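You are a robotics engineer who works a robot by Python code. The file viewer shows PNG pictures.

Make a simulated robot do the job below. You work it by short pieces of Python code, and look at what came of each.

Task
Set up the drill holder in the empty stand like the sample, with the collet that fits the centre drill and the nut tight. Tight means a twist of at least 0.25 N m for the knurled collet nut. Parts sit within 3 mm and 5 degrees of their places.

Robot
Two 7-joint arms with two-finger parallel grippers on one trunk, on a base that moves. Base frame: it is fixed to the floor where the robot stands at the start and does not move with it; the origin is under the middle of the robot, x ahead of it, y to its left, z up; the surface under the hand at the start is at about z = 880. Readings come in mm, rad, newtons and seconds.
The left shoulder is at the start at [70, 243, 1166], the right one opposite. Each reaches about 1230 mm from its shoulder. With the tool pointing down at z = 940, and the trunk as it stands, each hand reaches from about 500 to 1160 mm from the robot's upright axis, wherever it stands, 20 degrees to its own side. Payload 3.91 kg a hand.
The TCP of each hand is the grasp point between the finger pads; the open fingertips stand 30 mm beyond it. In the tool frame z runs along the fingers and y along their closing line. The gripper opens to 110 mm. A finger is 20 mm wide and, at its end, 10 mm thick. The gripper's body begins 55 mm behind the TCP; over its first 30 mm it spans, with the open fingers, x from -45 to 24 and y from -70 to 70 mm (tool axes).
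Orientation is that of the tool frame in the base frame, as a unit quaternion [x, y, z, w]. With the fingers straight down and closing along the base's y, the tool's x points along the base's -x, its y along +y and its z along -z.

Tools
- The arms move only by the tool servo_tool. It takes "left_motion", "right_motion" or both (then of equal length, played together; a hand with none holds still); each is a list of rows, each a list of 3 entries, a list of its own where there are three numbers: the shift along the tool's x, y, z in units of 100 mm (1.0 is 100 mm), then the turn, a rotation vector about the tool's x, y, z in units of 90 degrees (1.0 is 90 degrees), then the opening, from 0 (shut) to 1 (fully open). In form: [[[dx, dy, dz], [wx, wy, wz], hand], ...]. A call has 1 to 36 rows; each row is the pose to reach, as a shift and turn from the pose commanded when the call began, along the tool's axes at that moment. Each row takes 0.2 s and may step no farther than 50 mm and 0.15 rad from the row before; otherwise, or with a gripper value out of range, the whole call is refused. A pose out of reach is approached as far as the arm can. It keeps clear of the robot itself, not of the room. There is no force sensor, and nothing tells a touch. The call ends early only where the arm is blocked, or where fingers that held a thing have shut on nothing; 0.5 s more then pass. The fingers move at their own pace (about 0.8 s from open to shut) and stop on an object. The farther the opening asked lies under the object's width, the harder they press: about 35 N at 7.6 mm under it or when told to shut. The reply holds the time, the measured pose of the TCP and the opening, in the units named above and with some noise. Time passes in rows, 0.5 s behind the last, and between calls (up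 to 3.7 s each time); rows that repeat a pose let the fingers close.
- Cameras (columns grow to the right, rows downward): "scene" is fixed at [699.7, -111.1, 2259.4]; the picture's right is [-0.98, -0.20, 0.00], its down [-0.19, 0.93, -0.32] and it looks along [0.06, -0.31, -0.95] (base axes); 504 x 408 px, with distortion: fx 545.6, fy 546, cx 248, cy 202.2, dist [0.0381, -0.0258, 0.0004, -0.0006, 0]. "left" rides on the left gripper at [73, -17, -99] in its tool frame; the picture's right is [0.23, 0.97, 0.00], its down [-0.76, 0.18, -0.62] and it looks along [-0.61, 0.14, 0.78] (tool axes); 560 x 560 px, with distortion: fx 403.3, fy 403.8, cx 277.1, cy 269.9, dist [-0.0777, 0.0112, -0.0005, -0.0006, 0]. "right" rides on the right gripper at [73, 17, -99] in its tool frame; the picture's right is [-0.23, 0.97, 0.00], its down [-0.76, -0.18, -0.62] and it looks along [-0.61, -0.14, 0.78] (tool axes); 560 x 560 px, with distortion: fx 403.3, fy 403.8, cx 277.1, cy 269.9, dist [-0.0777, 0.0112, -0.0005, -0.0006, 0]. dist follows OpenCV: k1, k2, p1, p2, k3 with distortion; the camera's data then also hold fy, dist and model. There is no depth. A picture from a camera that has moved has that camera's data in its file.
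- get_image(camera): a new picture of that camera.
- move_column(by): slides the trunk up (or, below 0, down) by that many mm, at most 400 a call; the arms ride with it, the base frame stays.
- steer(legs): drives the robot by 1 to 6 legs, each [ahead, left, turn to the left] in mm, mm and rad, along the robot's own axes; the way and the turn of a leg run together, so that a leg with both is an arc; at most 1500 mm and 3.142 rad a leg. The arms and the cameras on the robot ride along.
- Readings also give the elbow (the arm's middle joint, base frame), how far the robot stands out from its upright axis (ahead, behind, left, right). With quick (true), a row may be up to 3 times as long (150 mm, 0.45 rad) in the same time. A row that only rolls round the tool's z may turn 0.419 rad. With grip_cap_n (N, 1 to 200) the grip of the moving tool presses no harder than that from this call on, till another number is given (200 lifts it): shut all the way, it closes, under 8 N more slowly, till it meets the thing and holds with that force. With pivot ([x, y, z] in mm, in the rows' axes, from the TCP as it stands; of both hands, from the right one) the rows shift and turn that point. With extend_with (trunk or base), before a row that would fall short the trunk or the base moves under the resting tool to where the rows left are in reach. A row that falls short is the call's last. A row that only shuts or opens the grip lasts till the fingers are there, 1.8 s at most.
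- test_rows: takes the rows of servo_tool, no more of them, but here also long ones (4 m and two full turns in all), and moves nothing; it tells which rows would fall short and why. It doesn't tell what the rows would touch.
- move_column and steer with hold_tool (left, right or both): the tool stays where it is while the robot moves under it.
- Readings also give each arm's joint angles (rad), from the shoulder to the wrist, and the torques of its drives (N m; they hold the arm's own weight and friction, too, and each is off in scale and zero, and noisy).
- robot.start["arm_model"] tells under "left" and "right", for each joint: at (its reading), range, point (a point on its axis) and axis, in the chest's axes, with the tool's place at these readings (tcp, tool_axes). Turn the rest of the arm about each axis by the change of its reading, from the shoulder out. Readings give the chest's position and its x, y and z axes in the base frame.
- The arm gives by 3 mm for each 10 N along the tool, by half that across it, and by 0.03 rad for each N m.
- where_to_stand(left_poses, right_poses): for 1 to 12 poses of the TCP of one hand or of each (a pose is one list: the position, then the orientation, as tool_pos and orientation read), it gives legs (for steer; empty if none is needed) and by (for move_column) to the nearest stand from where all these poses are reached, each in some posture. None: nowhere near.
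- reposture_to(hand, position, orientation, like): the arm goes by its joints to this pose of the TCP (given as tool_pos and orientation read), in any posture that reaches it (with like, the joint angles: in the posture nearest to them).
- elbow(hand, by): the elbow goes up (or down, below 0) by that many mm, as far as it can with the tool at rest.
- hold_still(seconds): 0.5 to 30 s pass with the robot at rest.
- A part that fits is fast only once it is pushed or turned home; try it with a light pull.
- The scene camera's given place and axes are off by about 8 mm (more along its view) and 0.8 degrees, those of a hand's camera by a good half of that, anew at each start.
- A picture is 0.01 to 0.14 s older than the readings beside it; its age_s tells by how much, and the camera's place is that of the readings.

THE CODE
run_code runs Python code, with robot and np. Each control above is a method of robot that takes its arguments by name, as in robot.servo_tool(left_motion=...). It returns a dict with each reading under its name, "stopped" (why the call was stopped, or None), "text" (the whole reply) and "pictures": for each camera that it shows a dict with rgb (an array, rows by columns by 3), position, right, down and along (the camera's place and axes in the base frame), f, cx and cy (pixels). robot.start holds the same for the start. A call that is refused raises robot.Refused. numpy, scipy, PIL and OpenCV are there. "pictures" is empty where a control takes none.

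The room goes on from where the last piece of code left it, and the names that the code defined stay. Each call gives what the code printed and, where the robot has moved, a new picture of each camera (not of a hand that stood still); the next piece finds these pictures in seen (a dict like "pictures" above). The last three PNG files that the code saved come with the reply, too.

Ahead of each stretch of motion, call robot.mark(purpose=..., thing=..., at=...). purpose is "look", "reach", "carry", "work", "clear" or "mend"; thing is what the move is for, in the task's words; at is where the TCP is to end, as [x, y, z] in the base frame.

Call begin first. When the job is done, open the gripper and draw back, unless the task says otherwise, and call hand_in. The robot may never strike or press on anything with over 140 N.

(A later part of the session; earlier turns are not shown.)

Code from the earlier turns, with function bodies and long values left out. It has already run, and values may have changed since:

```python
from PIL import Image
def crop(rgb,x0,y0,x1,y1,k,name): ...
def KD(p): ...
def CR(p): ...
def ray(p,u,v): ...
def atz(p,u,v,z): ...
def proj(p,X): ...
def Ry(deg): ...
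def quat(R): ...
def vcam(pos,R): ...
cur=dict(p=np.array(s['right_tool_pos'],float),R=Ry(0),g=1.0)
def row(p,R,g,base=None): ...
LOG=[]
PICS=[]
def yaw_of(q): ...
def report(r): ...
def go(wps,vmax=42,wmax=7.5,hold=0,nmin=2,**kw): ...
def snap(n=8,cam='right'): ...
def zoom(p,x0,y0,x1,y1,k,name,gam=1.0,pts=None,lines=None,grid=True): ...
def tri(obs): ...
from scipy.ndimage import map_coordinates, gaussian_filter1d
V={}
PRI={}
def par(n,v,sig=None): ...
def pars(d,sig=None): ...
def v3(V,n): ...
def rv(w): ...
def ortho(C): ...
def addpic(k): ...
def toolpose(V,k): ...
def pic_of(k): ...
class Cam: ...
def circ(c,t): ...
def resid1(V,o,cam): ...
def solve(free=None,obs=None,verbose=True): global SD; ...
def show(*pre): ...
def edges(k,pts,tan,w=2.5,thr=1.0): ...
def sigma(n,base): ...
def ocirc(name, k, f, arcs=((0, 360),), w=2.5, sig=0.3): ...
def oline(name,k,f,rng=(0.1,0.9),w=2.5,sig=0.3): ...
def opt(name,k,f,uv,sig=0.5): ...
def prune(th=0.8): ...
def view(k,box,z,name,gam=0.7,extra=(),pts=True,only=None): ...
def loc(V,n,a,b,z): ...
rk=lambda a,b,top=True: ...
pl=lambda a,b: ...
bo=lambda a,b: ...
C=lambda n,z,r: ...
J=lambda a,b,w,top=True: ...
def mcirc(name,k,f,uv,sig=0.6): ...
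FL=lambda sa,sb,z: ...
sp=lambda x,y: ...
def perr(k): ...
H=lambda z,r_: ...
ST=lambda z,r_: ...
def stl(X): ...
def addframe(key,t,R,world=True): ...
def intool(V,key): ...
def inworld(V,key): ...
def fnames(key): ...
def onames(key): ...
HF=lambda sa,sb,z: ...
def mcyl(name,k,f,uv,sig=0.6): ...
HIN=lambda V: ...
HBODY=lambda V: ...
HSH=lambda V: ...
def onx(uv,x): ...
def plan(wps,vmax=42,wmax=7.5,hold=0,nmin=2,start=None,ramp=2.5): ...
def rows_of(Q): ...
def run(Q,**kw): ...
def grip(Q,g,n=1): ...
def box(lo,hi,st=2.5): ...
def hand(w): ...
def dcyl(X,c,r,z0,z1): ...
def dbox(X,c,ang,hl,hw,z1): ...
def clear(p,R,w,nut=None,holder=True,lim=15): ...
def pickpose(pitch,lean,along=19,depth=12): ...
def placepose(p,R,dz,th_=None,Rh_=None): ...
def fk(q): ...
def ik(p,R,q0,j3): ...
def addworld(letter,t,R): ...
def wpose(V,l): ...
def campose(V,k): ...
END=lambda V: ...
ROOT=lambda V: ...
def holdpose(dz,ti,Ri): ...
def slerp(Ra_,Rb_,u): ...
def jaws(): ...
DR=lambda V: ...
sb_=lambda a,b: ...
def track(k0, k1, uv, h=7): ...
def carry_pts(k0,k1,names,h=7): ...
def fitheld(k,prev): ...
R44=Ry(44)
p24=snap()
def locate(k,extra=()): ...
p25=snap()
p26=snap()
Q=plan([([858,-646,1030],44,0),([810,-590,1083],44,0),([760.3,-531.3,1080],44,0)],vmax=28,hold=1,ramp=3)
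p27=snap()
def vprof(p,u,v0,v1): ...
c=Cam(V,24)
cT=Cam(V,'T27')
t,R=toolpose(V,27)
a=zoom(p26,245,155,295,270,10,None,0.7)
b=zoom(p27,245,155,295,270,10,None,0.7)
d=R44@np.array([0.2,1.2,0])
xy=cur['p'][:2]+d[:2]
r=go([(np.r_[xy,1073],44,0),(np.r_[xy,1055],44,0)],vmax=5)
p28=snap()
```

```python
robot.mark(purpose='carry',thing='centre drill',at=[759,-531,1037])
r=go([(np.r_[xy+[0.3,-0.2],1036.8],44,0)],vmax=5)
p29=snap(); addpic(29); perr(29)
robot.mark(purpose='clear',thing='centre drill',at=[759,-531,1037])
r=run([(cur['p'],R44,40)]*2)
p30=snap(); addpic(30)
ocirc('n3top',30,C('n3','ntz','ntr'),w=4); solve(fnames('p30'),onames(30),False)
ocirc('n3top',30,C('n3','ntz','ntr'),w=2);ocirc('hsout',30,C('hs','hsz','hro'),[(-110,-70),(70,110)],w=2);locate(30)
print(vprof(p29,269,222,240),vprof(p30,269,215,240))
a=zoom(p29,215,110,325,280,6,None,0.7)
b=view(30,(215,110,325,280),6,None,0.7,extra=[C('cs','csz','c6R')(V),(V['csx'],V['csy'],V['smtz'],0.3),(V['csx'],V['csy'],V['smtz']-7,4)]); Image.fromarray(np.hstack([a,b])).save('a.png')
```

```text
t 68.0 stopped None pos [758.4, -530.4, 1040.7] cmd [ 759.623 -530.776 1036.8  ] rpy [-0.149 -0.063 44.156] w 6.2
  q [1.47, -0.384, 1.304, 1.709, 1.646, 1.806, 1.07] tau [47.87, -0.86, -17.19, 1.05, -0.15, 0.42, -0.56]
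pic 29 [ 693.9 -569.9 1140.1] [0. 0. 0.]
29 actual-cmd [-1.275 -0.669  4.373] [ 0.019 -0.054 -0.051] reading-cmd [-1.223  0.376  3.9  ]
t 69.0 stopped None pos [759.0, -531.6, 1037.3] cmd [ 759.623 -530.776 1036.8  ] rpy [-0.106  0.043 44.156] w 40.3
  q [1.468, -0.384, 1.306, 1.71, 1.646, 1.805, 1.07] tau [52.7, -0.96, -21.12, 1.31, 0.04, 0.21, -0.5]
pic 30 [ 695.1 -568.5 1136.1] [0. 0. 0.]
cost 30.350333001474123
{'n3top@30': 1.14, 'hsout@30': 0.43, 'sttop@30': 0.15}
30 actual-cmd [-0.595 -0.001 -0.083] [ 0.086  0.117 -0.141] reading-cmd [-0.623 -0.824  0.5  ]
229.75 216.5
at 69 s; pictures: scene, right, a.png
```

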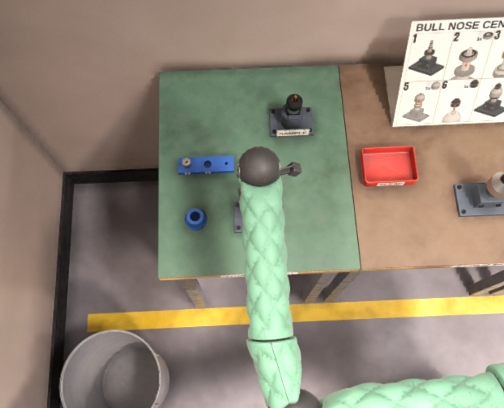

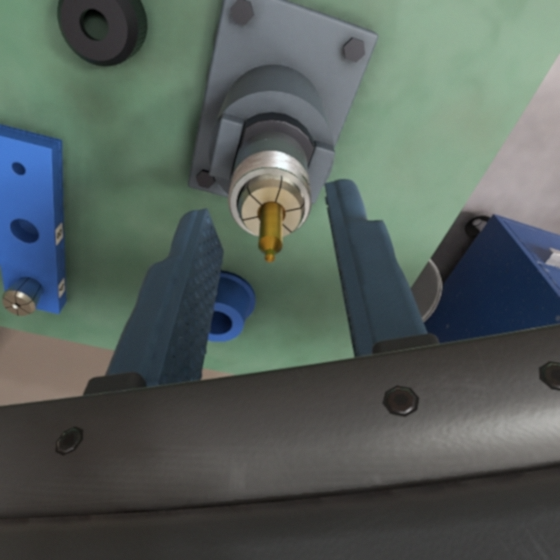

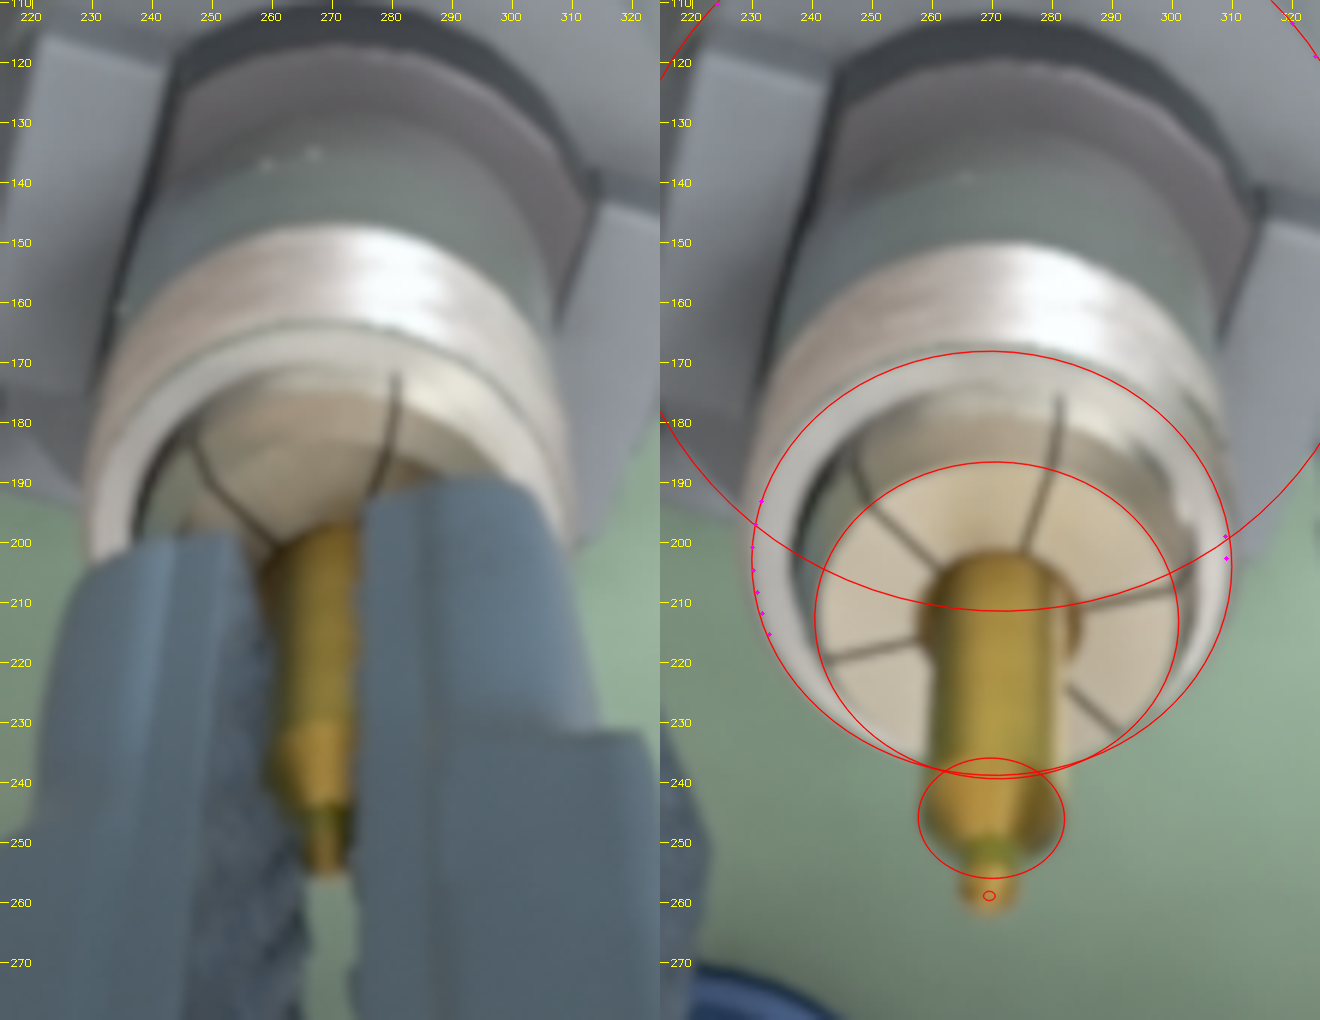

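```python
_clear=clear
def clear2(p,R,w,lim=15):
    out=_clear(p,R,w,lim=lim)
    for n,Pn in hand(w).items():
        X=p+Pn@R.T
        for k,v in dict(drill2=dcyl(X,[759.4,-531],4,990,1032),collet=dcyl(X,[759.4,-531],12.6,990,1004)).items():
            if v.min()<lim: out[n+'-'+k]=round(float(v.min()),1)
    return {k:v for k,v in out.items() if not k.endswith('-drill')}
robot.mark(purpose='reach',thing='collet nut',at=[761,-635,913])
p0_=cur['p'].copy()
Q=plan([(p0_+[-8,-16,26],47,48),([755,-600,1035],70,58),([762,-635.3,950],91,58)],vmax=28,wmax=7.5,hold=1)
for p_,R_,g_ in Q: print(p_,g_,clear2(p_,R_,g_))
r=run(Q); print(r['right_elbow'])
p31=snap(); addpic(31); perr(31)
ocirc('n3top',31,C('n3','ntz','ntr'),[(-80,80),(150,210)],w=3.5);ocirc('n3bot',31,C('n3','tz','ntR'),[(-50,50)],w=3.5)
solve(fnames('p31'),onames(31),False);prune(1.0);solve(fnames('p31'),onames(31)); off=perr(31)
view(31,(170,80,380,280),5,'a.png')
```

```text
[ 756.894 -534.584 1045.9  ] 42.291 {'fingers-collet': 14.2}
[ 751.757 -545.029 1062.379] 47.415 {}
[ 752.206 -565.222 1058.342] 52.902 {}
[ 753.214 -580.466 1050.339] 55.967 {}
[ 754.413 -594.276 1040.265] 57.755 {}
[ 755.907 -607.421 1025.814] 58.0 {}
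[ 757.802 -619.104 1003.661] 58.0 {}
[ 759.707 -627.727  979.658] 58.0 {}
[ 761.233 -633.061  959.957] 58.0 {}
[ 762.  -635.3  950. ] 58.0 {}
[ 762.  -635.3  950. ] 58.0 {}
t 72.2 stopped None pos [761.3, -635.6, 951.6] cmd [ 762.  -635.3  950. ] rpy [ 0.     0.    91.135] w 56.1
  q [1.391, -0.211, 1.37, 1.58, 1.758, 1.733, 0.218] tau [54.99, 0.07, -20.81, 2.87, 0.06, 0.16, -0.55]
[599.2, -166.3, 1072.8]
pic 31 [ 745.9 -708.2 1050.2] [0. 0. 0.]
31 actual-cmd [-0.521  0.619  1.351] [ 0.144  0.125 -0.056] reading-cmd [-0.7 -0.3  1.6]
cost 2.7226020604717434
{'n3top@31': 0.18, 'n3bot@31': 0.13}
31 actual-cmd [-0.301 -0.525  0.909] [ 0.123  0.095 -0.056] reading-cmd [-0.7 -0.3  1.6]
at 72 s; pictures: scene, right, a.png
```

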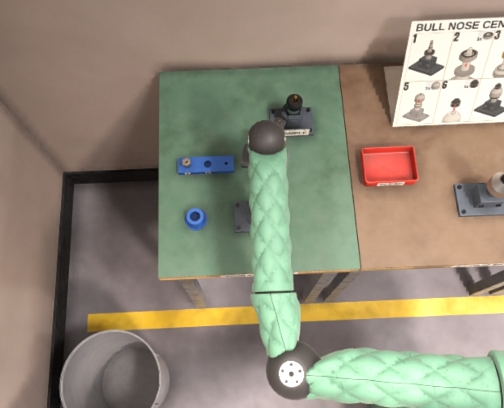

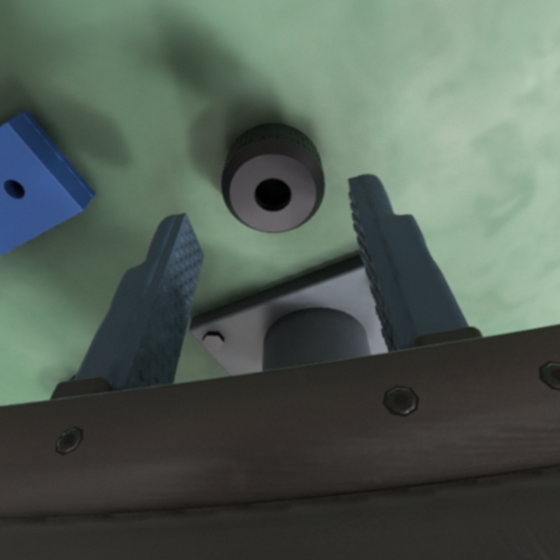

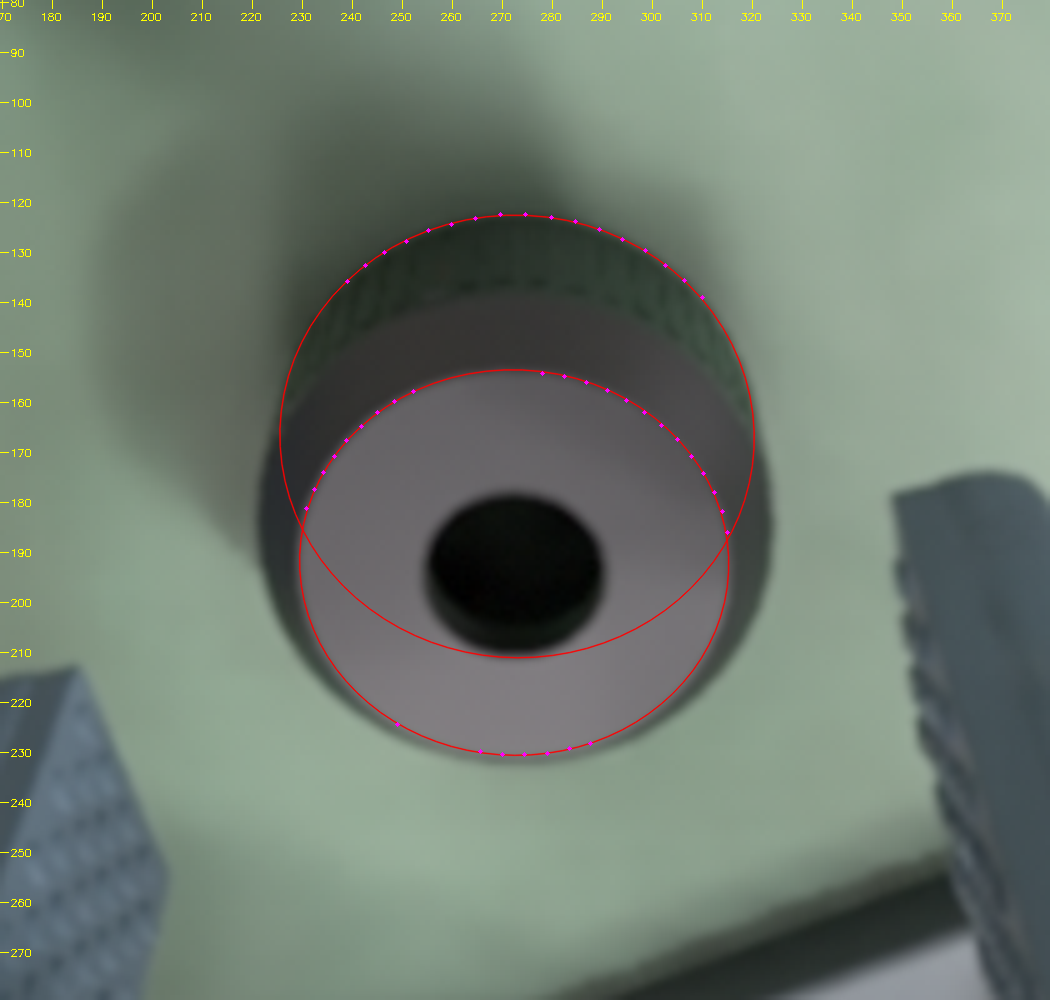

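```python
pn=np.array([V['n3x'],V['n3y'],911.7])-off; print(pn)
robot.mark(purpose='reach',thing='collet nut',at=[761,-635,912])
r=run(grip(plan([(pn,91,54)],vmax=15),0,3))
p32=snap(); addpic(32); perr(32)
pars(dict(nix=0,niy=0)); par('niz',9.2,0.5)
def nutin(k,w=3):
    key=f'T{k}'
    ocirc('nih',key,C('ni','niz','nth'),w=w);ocirc('nit',key,C('ni','niz','ntr'),[(-60,60),(160,200)],w=w)
    ocirc('nib',key,lambda V:(V['nix'],V['niy'],V['niz']+V['ntz']-V['tz'],V['ntR']),[(-40,40)],w=w)
    solve(['nix','niy','niz'],onames(key),False);prune(1.0);solve(['nix','niy','niz'],onames(key)); show('ni')
nutin(32); view('T32',(170,120,380,330),5,'a.png')
for ytop in (260,240,220):
    seq=[row(pn+[0,0,100],Ry(120),0),row([760,-531,1072],Ry(ytop),0),row([760,-531,1025],Ry(ytop),0)]
    for y in (180,90,0,-20,-40,-60):
        q=row([760,-531,1022],Ry(y),0); q[1]=[0,0,-(y-91)/90]; seq.append(q)
    print(ytop,robot.test_rows(right_motion=seq)['text'])
```

```text
[ 761.672 -635.089  910.791]
t 74.8 stopped None pos [762.5, -634.7, 911.7] cmd [ 761.672 -635.089  910.791] rpy [ 0.242 -0.083 90.972] w 41.3
  q [1.356, -0.215, 1.396, 1.571, 1.789, 1.695, 0.23] tau [56.58, 0.78, -20.57, 3.25, 0.09, 0.17, -0.53]
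pic 32 [ 747.3 -709.  1010.1] [0. 0. 0.]
32 actual-cmd [ 0.973 -0.499  0.343] [ 0.097  0.332 -0.153] reading-cmd [0.828 0.389 0.909]
cost 8.202060516728256
{'nih@T32': 0.22, 'nit@T32': 0.13, 'nib@T32': 0.18}
nix=0.44(0.12)  niy=-0.05(0.06)  niz=7.47(0.21)
260 every row is in reach
240 every row is in reach
220 every row is in reach
at 75 s; pictures: scene, right, a.png
```

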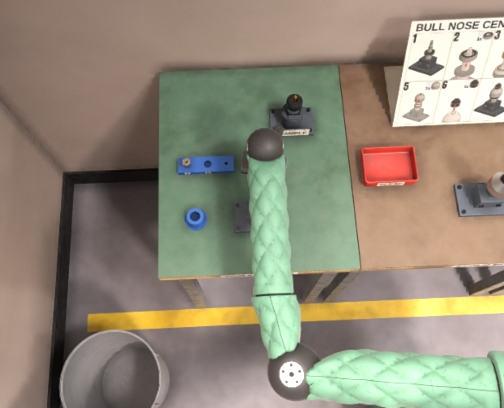

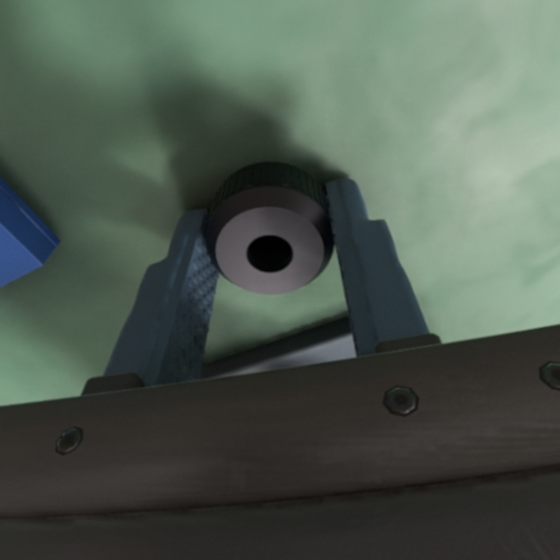

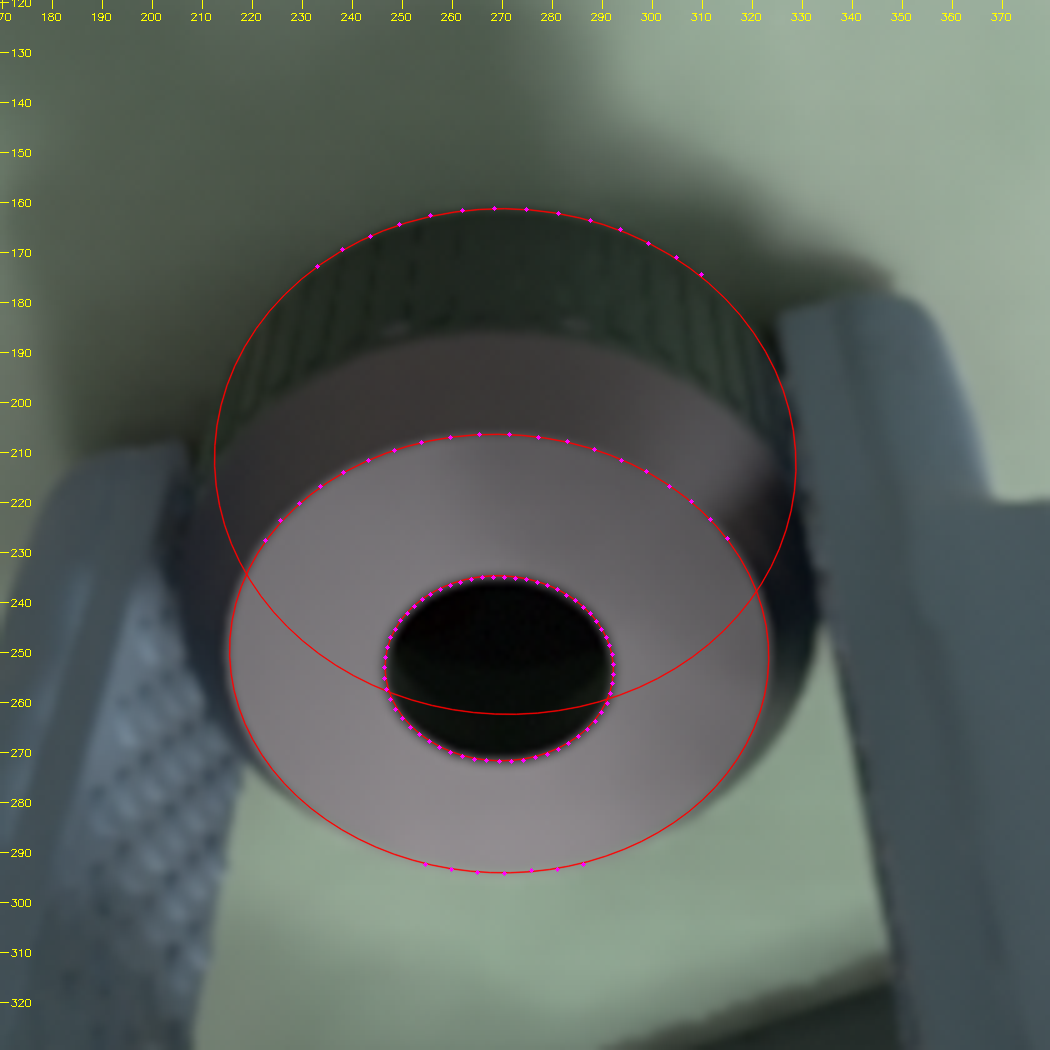

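```python
nutxy=np.array([0,0.])
robot.mark(purpose='carry',thing='collet nut',at=[759,-531,1027])
Q=plan([(pn+[0,0,20],93,0),(pn+[0,0,85],115,0),([761,-605,1066],175,0),([760,-555,1075],220,0),([760,-531,1071],250,0)],vmax=22,wmax=8.2,hold=1,ramp=2.5)
for p_,R_,g_ in Q: print(p_,clear2(p_,R_,42))
r=run(Q); print(r['right_elbow'],r.get("right joints allow a turn about the tool's z of"))
p33=snap(); addpic(33); perr(33)
nutin(33,2)
view(33,(150,0,400,310),4,'a.png',extra=[C('cs','csz','c6R')(V),ST(V['stz'],V['stR']),C('hs','hsz','hro')(V),(V['csx'],V['csy'],V['smtz'],0.3)]+jaws())
```

```text
[ 761.672 -635.089  919.236] {'fingers-table': 9.8}
[ 761.672 -635.089  936.127] {}
[ 761.672 -635.089  957.241] {}
[ 761.672 -635.089  978.028] {}
[ 761.672 -635.089  995.129] {}
[ 761.654 -634.31  1008.993] {}
[ 761.603 -632.068 1021.689] {}
[ 761.526 -628.688 1033.129] {}
[ 761.43  -624.441 1043.203] {}
[ 761.32  -619.559 1051.778] {}
[ 761.202 -614.253 1058.696] {}
[ 761.081 -608.726 1063.761] {}
[ 760.955 -603.026 1066.849] {}
[ 760.77  -595.523 1069.272] {}
[ 760.54  -586.402 1071.393] {}
[ 760.308 -576.526 1073.113] {'fingers-drill2': 14.3}
[ 760.118 -566.759 1074.33 ] {'fingers-drill2': 12.6}
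[ 760.01  -557.964 1074.945] {'fingers-drill2': 13.1}
[ 760.    -550.658 1074.897] {'fingers-drill2': 13.4}
[ 760.    -543.957 1074.285] {}
[ 760.    -537.758 1073.122] {}
[ 760.    -533.169 1071.795] {}
[ 760. -531. 1071.] {}
[ 760. -531. 1071.] {}
t 80.4 stopped None pos [758.4, -530.7, 1070.9] cmd [ 760. -531. 1071.] rpy [  -0.168   -0.442 -110.203] w 41.3
  q [1.518, -0.382, 1.307, 1.698, 1.593, 1.812, -2.524] tau [54.77, -0.9, -21.81, 1.56, 0.15, 0.28, -0.58]
[588.2, -74.6, 1148.4] [5.411, -0.524]
pic 33 [ 801.4 -467.8 1168.4] [0. 0. 0.]
33 actual-cmd [-0.298 -0.064 -0.977] [-0.381  0.283 -0.244] reading-cmd [-1.6  0.3 -0.1]
cost 21.91646170159576
{'nih@T33': 0.85, 'nit@T33': 0.28, 'nib@T33': 0.28}
nix=0.37(0.12)  niy=-0.06(0.07)  niz=7.64(0.21)
at 80 s; pictures: scene, right, a.png
```

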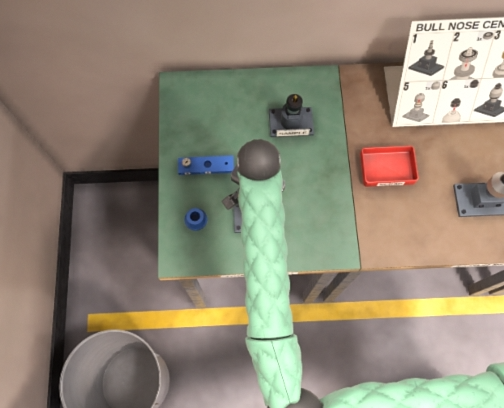

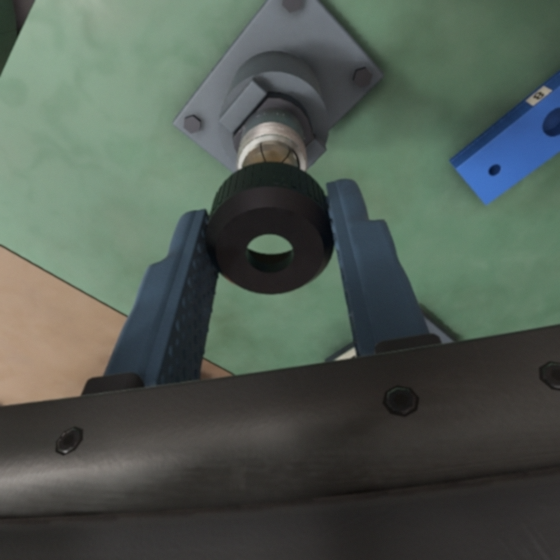

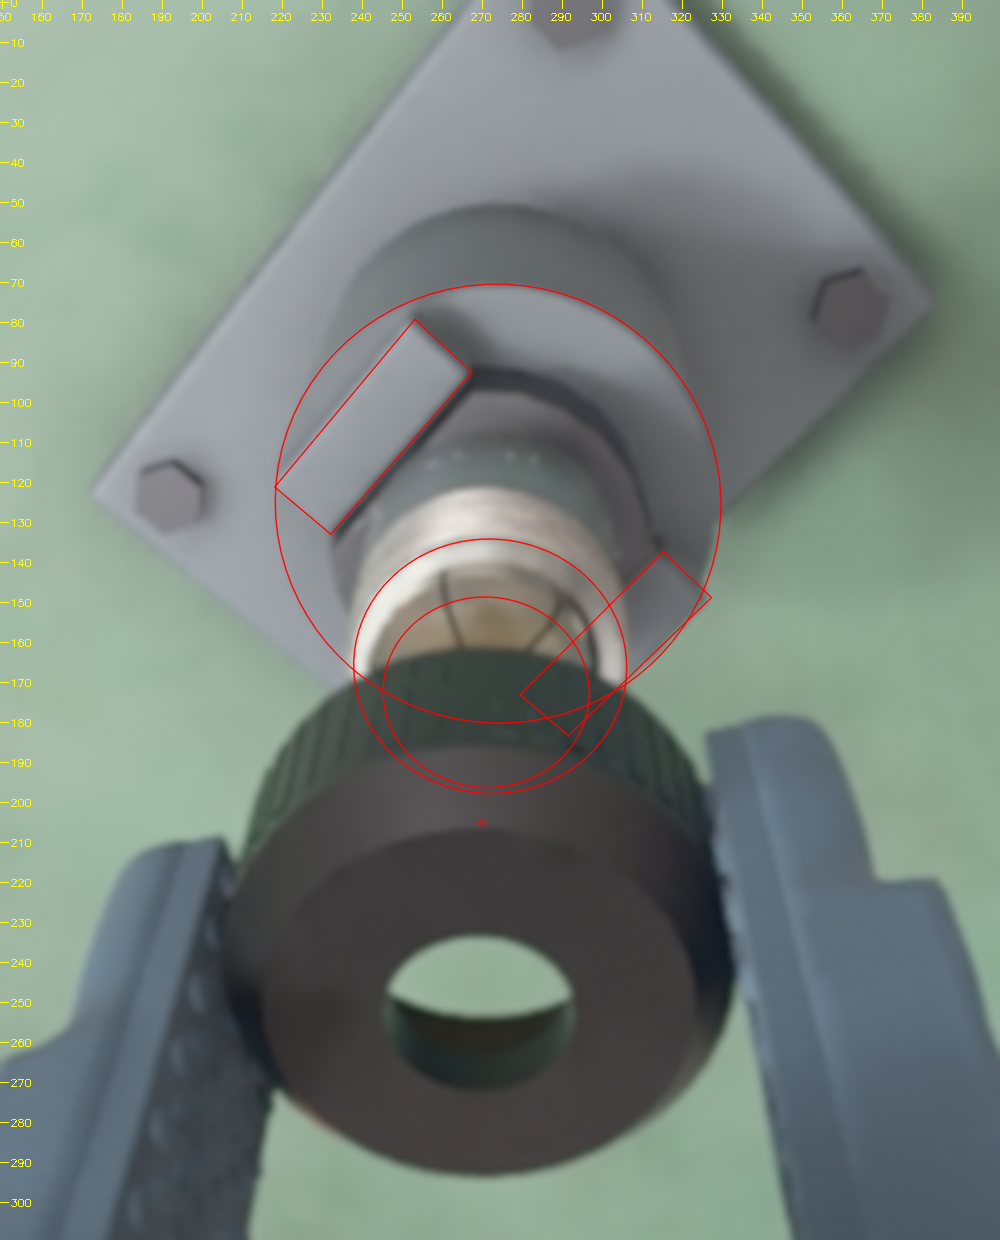

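```python
opt('boFR',33,bo(-1,1),(191.6,124));opt('boBL',33,bo(1,-1),(363,77.6))
ocirc('hsout',33,C('hs','hsz','hri'),[(-90,-50),(40,90)],w=2)
off=locate(33)
ni=np.array([0.0,-0.05,8.2])
t,R=toolpose(V,33); e=t+R@(ni+[0,0,23])-[759.4,-531.0,997.1]; print(e)
xy=cur['p'][:2]-e[:2]; print(xy)
robot.mark(purpose='carry',thing='collet nut',at=[759,-531,1027])
r=go([(np.r_[xy,1060],250,0),(np.r_[xy,1031.5],250,0)],vmax=9)
p34=snap(); addpic(34); perr(34)
carry_pts(33,34,['boFR','boBL'],11); locate(34)
t,R=toolpose(V,34); e=t+R@(ni+[0,0,23])-[759.4,-531.0,997.1]; print(e)
view(34,(170,60,380,310),5,'a.png',extra=[ST(V['stz'],V['stR']),(759.4,-531,V['smtz'],0.3),(759.4,-531,982,16)]+jaws())
```

```text
cost 6.097365009020458
{'boFR@33': 0.26, 'boBL@33': 0.11, 'hsout@33': 0.53, 'sttop@33': 0.11}
33 actual-cmd [ 0.109  0.174 -1.161] [-0.438  0.294 -0.199] reading-cmd [-1.6  0.3 -0.1]
[ 0.502 -0.047 41.541]
[ 759.498 -530.953]
t 81.9 stopped None pos [761.6, -531.4, 1031.7] cmd [ 759.498 -530.953 1031.5  ] rpy [  -0.074   -0.507 -110.203] w 41.3
  q [1.478, -0.391, 1.332, 1.71, 1.634, 1.777, -2.522] tau [54.07, -1.22, -21.8, 0.9, 0.17, 0.06, -0.56]
pic 34 [ 802.2 -466.9 1129.9] [0. 0. 0.]
34 actual-cmd [1.157 0.687 0.025] [-0.413  0.236 -0.178] reading-cmd [ 2.102 -0.447  0.2  ]
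boFR [ 0.6 -1.7] 0.927
boBL [ 1.7 -2.5] 0.835
cost 0.6655692036743585
{'sttop@34': 0.1}
34 actual-cmd [0.504 0.668 0.163] [-0.413  0.261 -0.178] reading-cmd [ 2.102 -0.447  0.2  ]
[0.413 0.507 3.364]
at 82 s; pictures: scene, right, a.png
```

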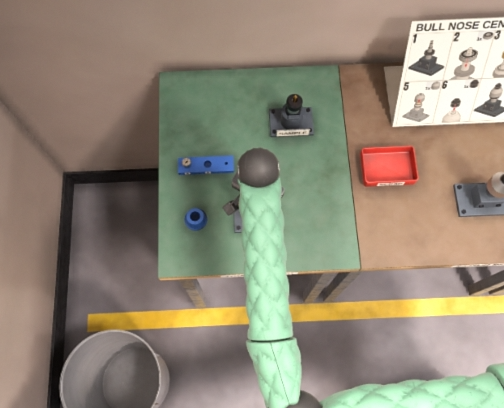

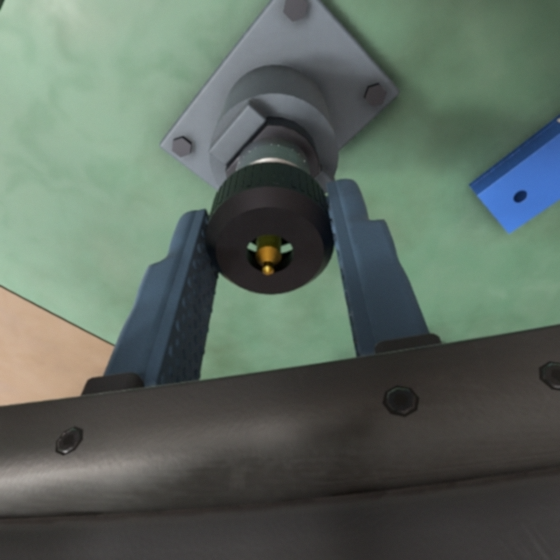

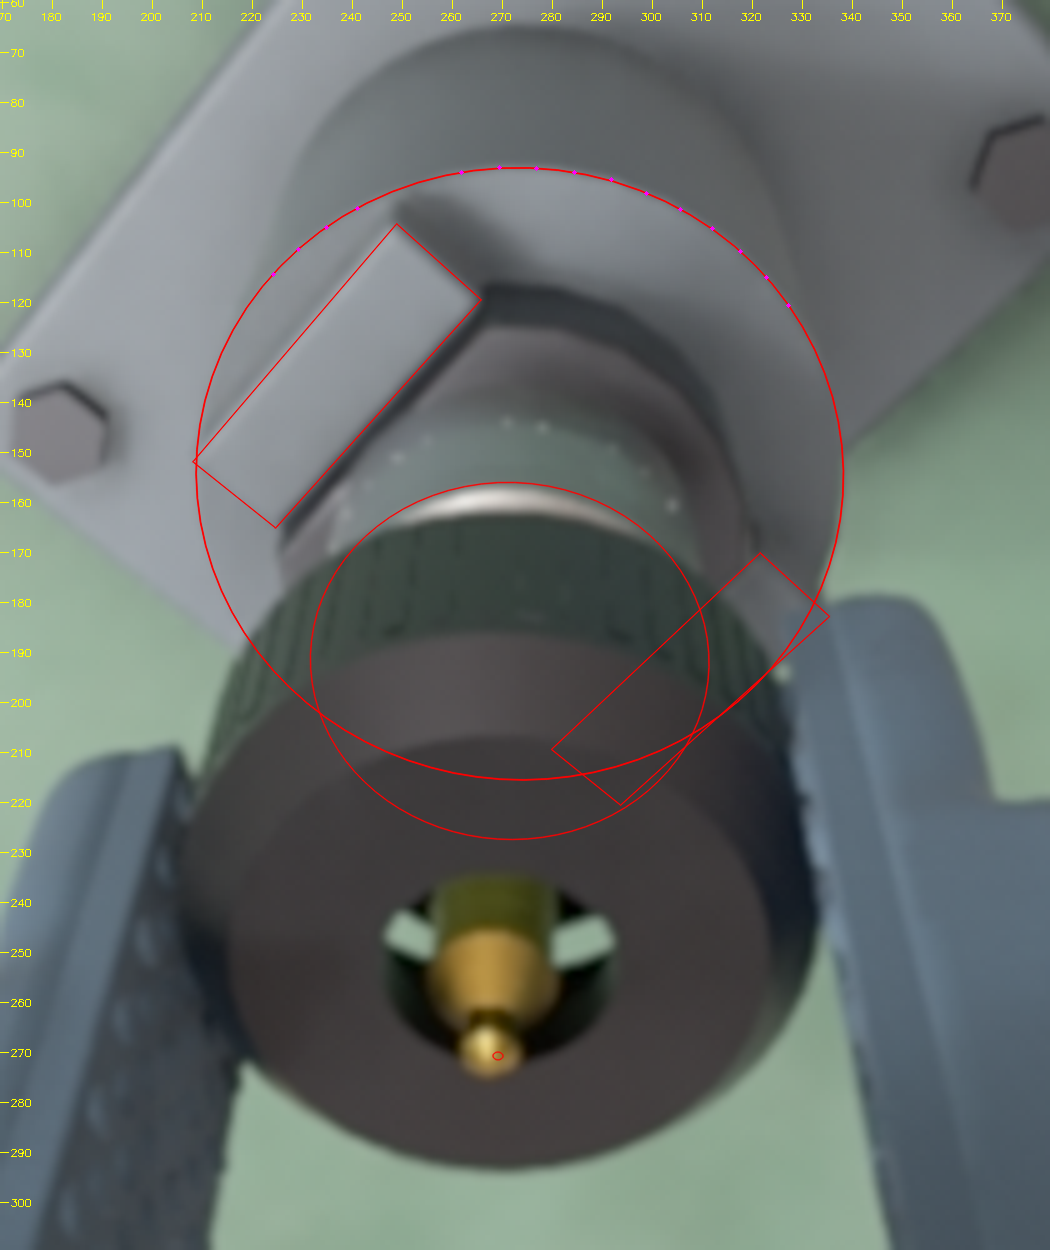

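```python
xy=xy+[-0.1,-0.5]
def state(name=None):
    p=snap(); k=len(PICS)-1; addpic(k)
    ocirc('sttop',k,C('st','stz','stR'),[(-50,50)],w=4);ocirc('stbot',k,C('st','stpz','stR0'),[(-40,40)],w=4)
    solve(fnames(f'p{k}'),onames(k),False);prune(1.0);solve(fnames(f'p{k}'),onames(k),False); perr(k)
    key=f'T{k}'
    ocirc('nit',key,C('ni','niz','ntr'),[(-60,60)],w=4)
    ocirc('nib',key,lambda V:(V['nix'],V['niy'],V['niz']+V['ntz']-V['tz'],V['ntR']),[(-40,40)],w=4)
    PRI['niz']=(V['niz'],0.5)
    solve(['nix','niy','niz'],onames(key),False);prune(1.0);solve(['nix','niy','niz'],onames(key),False); show('ni')
    # height of the nut, taking it to be on the holder's axis
    t,R=toolpose(V,k); o=Cam(V,k).o; X=t+R@v3(V,'ni'); d=X-o; s_=((np.array([759.4,-531.0])-o[:2])@d[:2])/(d[:2]@d[:2]); Y=o+s_*d
    print('nut top z',round(Y[2],2),'side',(Y[:2]-[759.4,-531]).round(2),'TCP',t)
    if name: view(k,(170,60,380,320),4,name,extra=[C('st','stz','stR')(V),(759.4,-531,V['smtz'],0.3),(Y[0],Y[1],Y[2],V['ntr']),(Y[0],Y[1],Y[2]-23.1,V['ntR'])])
    return k
robot.mark(purpose='work',thing='collet nut (set it on the thread)',at=[759,-531,1023])
r=go([(np.r_[xy,1029],250,0),(np.r_[xy,1022.5],250,0)],vmax=2.5)
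state('a.png')
```

```text
t 83.2 stopped None pos [759.3, -532.3, 1024.0] cmd [ 759.398 -531.453 1022.5  ] rpy [  -0.009   -0.413 -110.11 ] w 41.3
  q [1.471, -0.391, 1.339, 1.714, 1.646, 1.77, -2.522] tau [53.24, -0.34, -20.06, 1.38, -0.28, 0.11, -0.57]
pic 35 [ 800.6 -468.2 1121. ] [0. 0. 0.]
35 actual-cmd [ 0.24   0.148 -0.148] [-0.321  0.121 -0.166] reading-cmd [-0.098 -0.847  1.5  ]
nix=0.58(0.18)  niy=0.04(0.09)  niz=7.07(0.39)
nut top z 1014.71 side [ 0.22 -0.15] TCP [ 759.639 -531.306 1022.352]
at 83 s; pictures: scene, right, a.png
```

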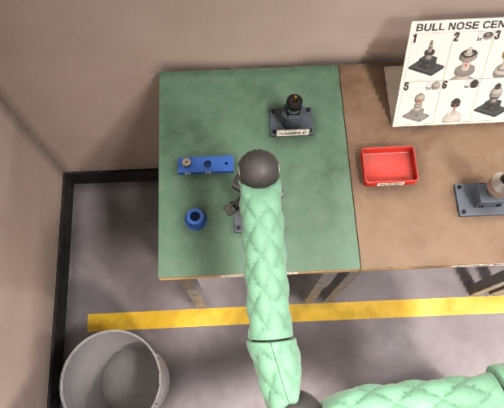

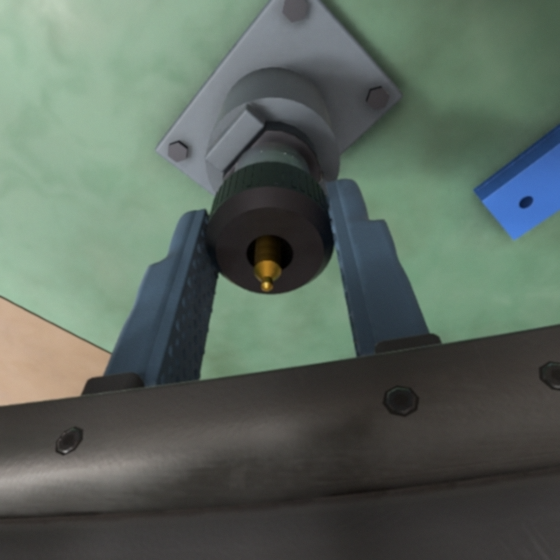

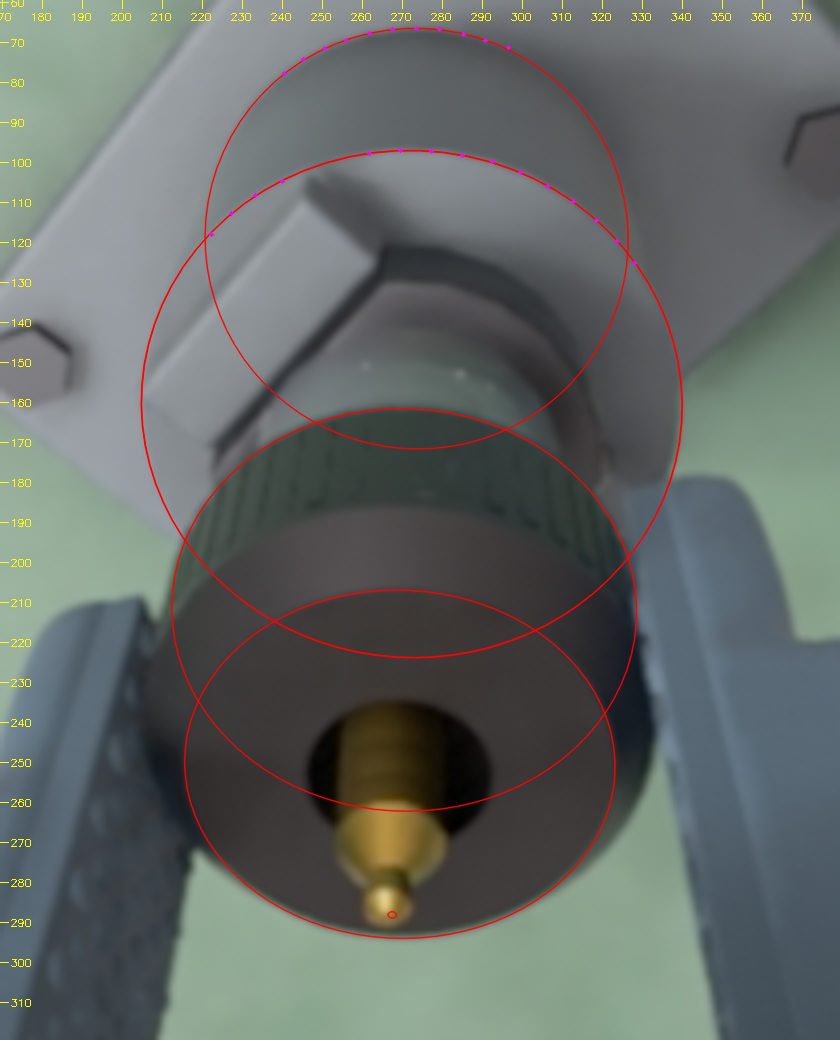

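```python
robot.mark(purpose='work',thing='collet nut (set it on the thread)',at=[759,-531,1019])
r=go([(np.r_[xy,1018.3],250,0)],vmax=2.5)
state('a.png')
```

```text
t 84.1 stopped None pos [759.2, -532.3, 1023.9] cmd [ 759.398 -531.453 1018.3  ] rpy [   0.028   -0.16  -110.11 ] w 41.3
  q [1.47, -0.389, 1.34, 1.712, 1.648, 1.77, -2.522] tau [46.24, -0.18, -15.97, 1.84, -0.42, 0.23, -0.46]
pic 36 [ 800.4 -468.4 1121. ] [0. 0. 0.]
36 actual-cmd [0.116 0.048 4.005] [-0.255  0.035 -0.193] reading-cmd [-0.198 -0.847  5.6  ]
nix=0.78(0.18)  niy=0.08(0.09)  niz=6.64(0.39)
nut top z 1015.01 side [ 0.18 -0.13] TCP [ 759.515 -531.406 1022.305]
at 84 s; pictures: scene, a.png
```

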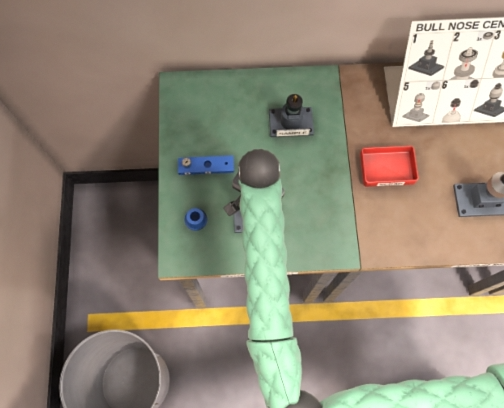

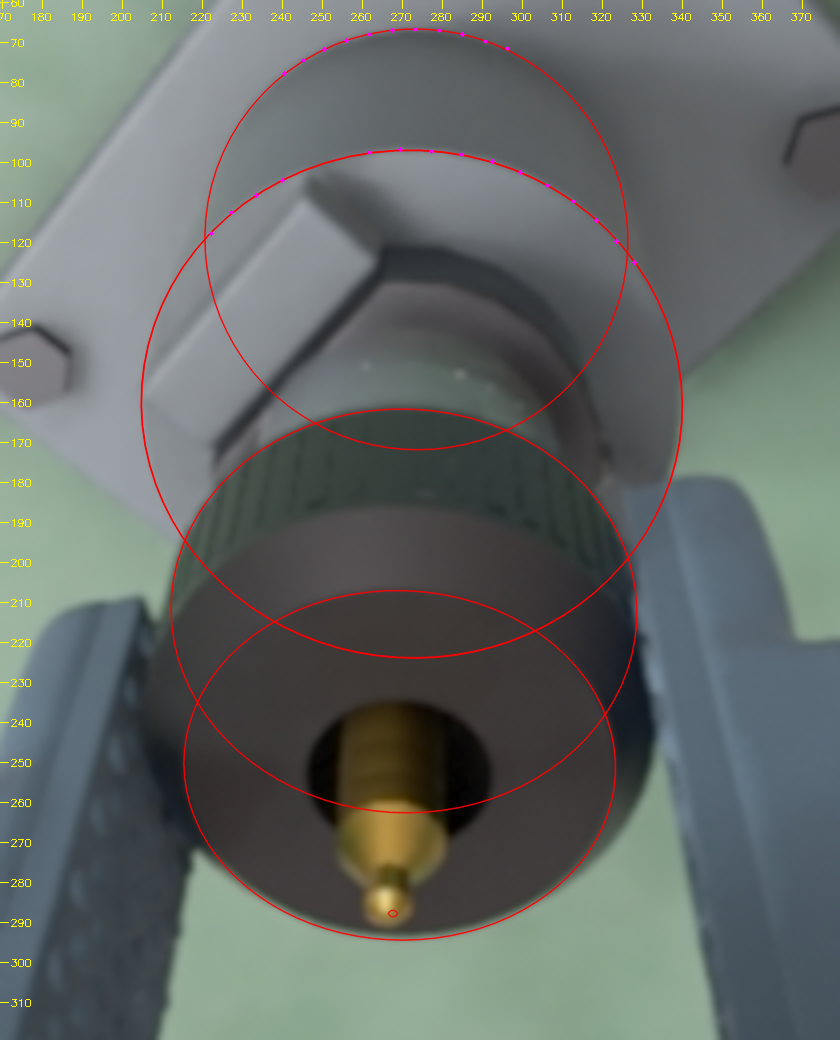

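```python
YAW=250.
def steps(total,wmax,ramp=2.5):
    n=1
    while True:
        w=np.minimum(1,np.minimum((np.arange(n)+1)/ramp,(n-np.arange(n))/ramp))
        if w.sum()*wmax>=abs(total): break
        n+=1
    return (np.cumsum(w)/w.sum()*total).tolist()
def rollrun(seq,**kw):
    # seq: list of (position, clockwise angle from now in degrees, opening mm)
    global YAW
    rows=[[(cur['R'].T@(np.array(p)-cur['p'])/100).tolist(),[0.,0.,float(a/90)],float(g/110)] for p,a,g in seq]
    r=robot.servo_tool(right_motion=rows,**kw)
    p,a,g=seq[-1]; YAW-=a; cur.update(p=np.array(p,float),R=Ry(YAW),g=g/110)
    LOG.append((dict(cur),r)); report(r); print('  YAW',YAW,'lag',round((yaw_of(r['right_orientation'])[2]-YAW+180)%360-180,2))
    if r['stopped']: print(r['text']); raise RuntimeError('stopped')
    return r
robot.mark(purpose='work',thing='collet nut (screw it on)',at=[759,-531,1021])
pz=np.r_[xy+[0.1,0.3],1020.]
r=rollrun([(pz,a,0) for a in steps(280,16,4)])
V['niz']=7.8; state('a.png'); print(r['right_elbow'],r.get("right joints allow a turn about the tool's z of"))
```

```text
t 88.7 stopped None pos [759.8, -532.9, 1022.2] cmd [ 759.498 -531.153 1020.   ] rpy [  0.14   -0.081 -29.907] w 41.3
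  q [1.524, -0.398, 1.408, 1.71, 1.606, 1.719, 2.356] tau [51.9, 1.0, -19.73, 2.08, -0.47, -0.01, -0.57]
  YAW -30.0 lag 0.09
pic 37 [ 706.3 -480.5 1121. ] [0. 0. 0.]
37 actual-cmd [ 0.284 -0.281  1.582] [ 0.013 -0.07   0.046] reading-cmd [ 0.302 -1.747  2.2  ]
nix=0.58(0.18)  niy=0.02(0.09)  niz=7.09(0.39)
nut top z 1014.51 side [-0.11 -0.11] TCP [ 759.782 -531.434 1021.582]
[583.9, -67.8, 1149.2] [0.524, -5.411]
at 89 s; pictures: scene, right, a.png
```

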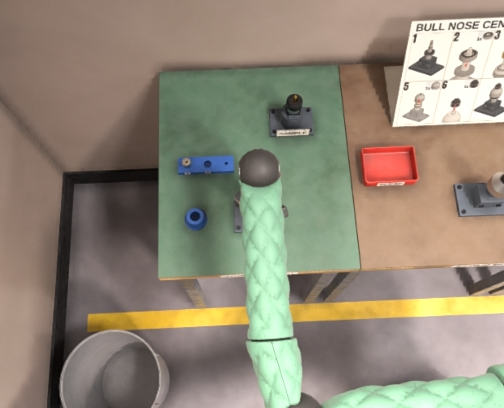

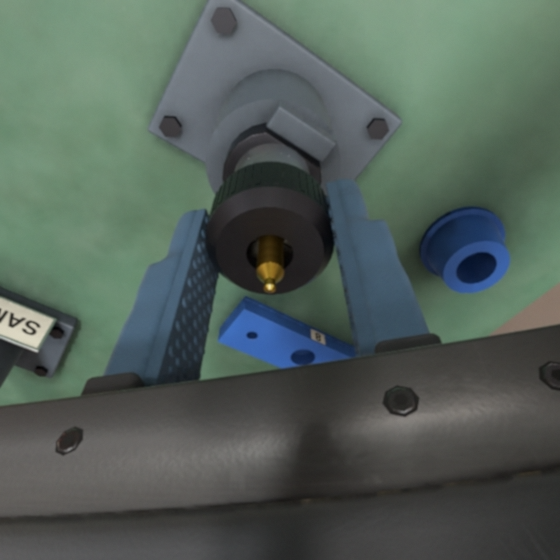

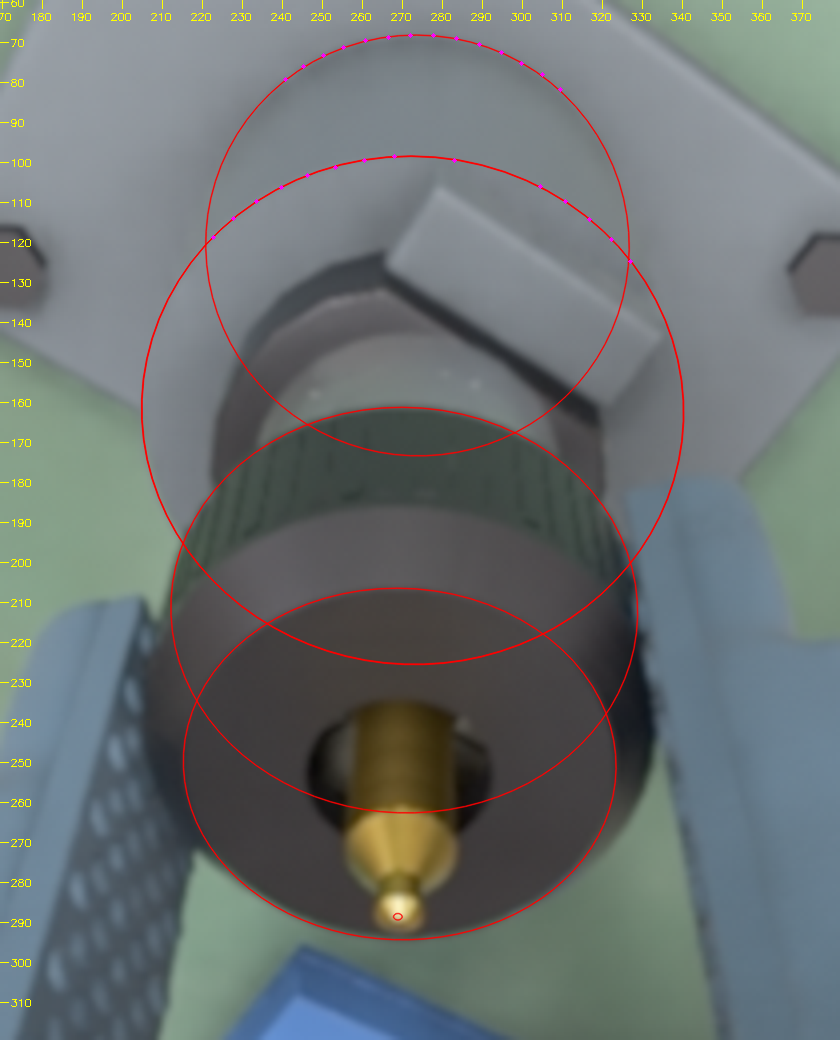

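```python
xyc=np.array([759.4,-531.0])
def rewind(z,to=265,**kw):
    robot.mark(purpose='work',thing='collet nut (new grip for the next stroke)',at=[759,-531,round(z)])
    p=np.r_[xyc,z]; A=steps(YAW-to,23,2.5)
    return rollrun([(p,0,56),(p,0,56)]+[(p,a,56) for a in A]+[(p,A[-1],0)]*2,**kw)
def stroke(z,ang,w=20,**kw):
    robot.mark(purpose='work',thing='collet nut (screw it on)',at=[759,-531,round(z)])
    p=np.r_[xyc,z]; return rollrun([(p,a,0) for a in steps(ang,w,3)],**kw)
def st2(name=None):
    V['niz']=7.8; k=state(name); print('cone edge',vprof(PICS[k],268.5,254,274)); return k
print([vprof(PICS[k],268.5,254,274) for k in (35,36,37)])
r=rewind(1021.3); k1=st2()
r=stroke(1019.7,310); k2=st2('a.png')
Image.fromarray(np.hstack([zoom(PICS[k],200,110,340,310,3,None,0.7) for k in (36,k1,37,k2)])).save('b.png')
```

```text
[np.float64(260.125), np.float64(260.125), np.float64(261.5)]
t 93.5 stopped None pos [759.4, -532.5, 1022.1] cmd [ 759.4 -531.  1021.3] rpy [ -0.162  -0.007 -94.944] w 41.6
  q [1.461, -0.387, 1.333, 1.71, 1.655, 1.777, -2.786] tau [53.59, -1.45, -22.01, 0.61, 0.42, 0.14, -0.47]
  YAW 265.0 lag 0.06
pic 38 [ 783.5 -461.2 1120.1] [0. 0. 0.]
38 actual-cmd [ 0.254 -0.345 -0.436] [-0.02   0.17  -0.121] reading-cmd [ 0.  -1.5  0.8]
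nix=0.23(0.19)  niy=-0.04(0.10)  niz=7.21(0.39)
nut top z 1013.71 side [ 0.22 -0.08] TCP [ 759.654 -531.345 1020.864]
cone edge 262.875
t 97.5 stopped None pos [758.5, -531.3, 1020.1] cmd [ 759.4 -531.  1019.7] rpy [ -0.168  -0.194 -45.178] w 41.6
  q [1.515, -0.4, 1.398, 1.714, 1.613, 1.721, 2.623] tau [50.99, -2.53, -19.23, 2.84, -0.39, 0.63, -0.7]
  YAW -45.0 lag -0.18
pic 39 [ 720.  -468.4 1119.2] [0. 0. 0.]
39 actual-cmd [-0.048 -0.338  0.777] [-0.153 -0.073 -0.245] reading-cmd [-0.9 -0.3  0.4]
nix=0.21(0.19)  niy=-0.05(0.09)  niz=7.23(0.40)
nut top z 1013.38 side [-0.27 -0.15] TCP [ 759.352 -531.338 1020.477]
cone edge 264.875
at 98 s; pictures: scene, right, a.png, b.png
```

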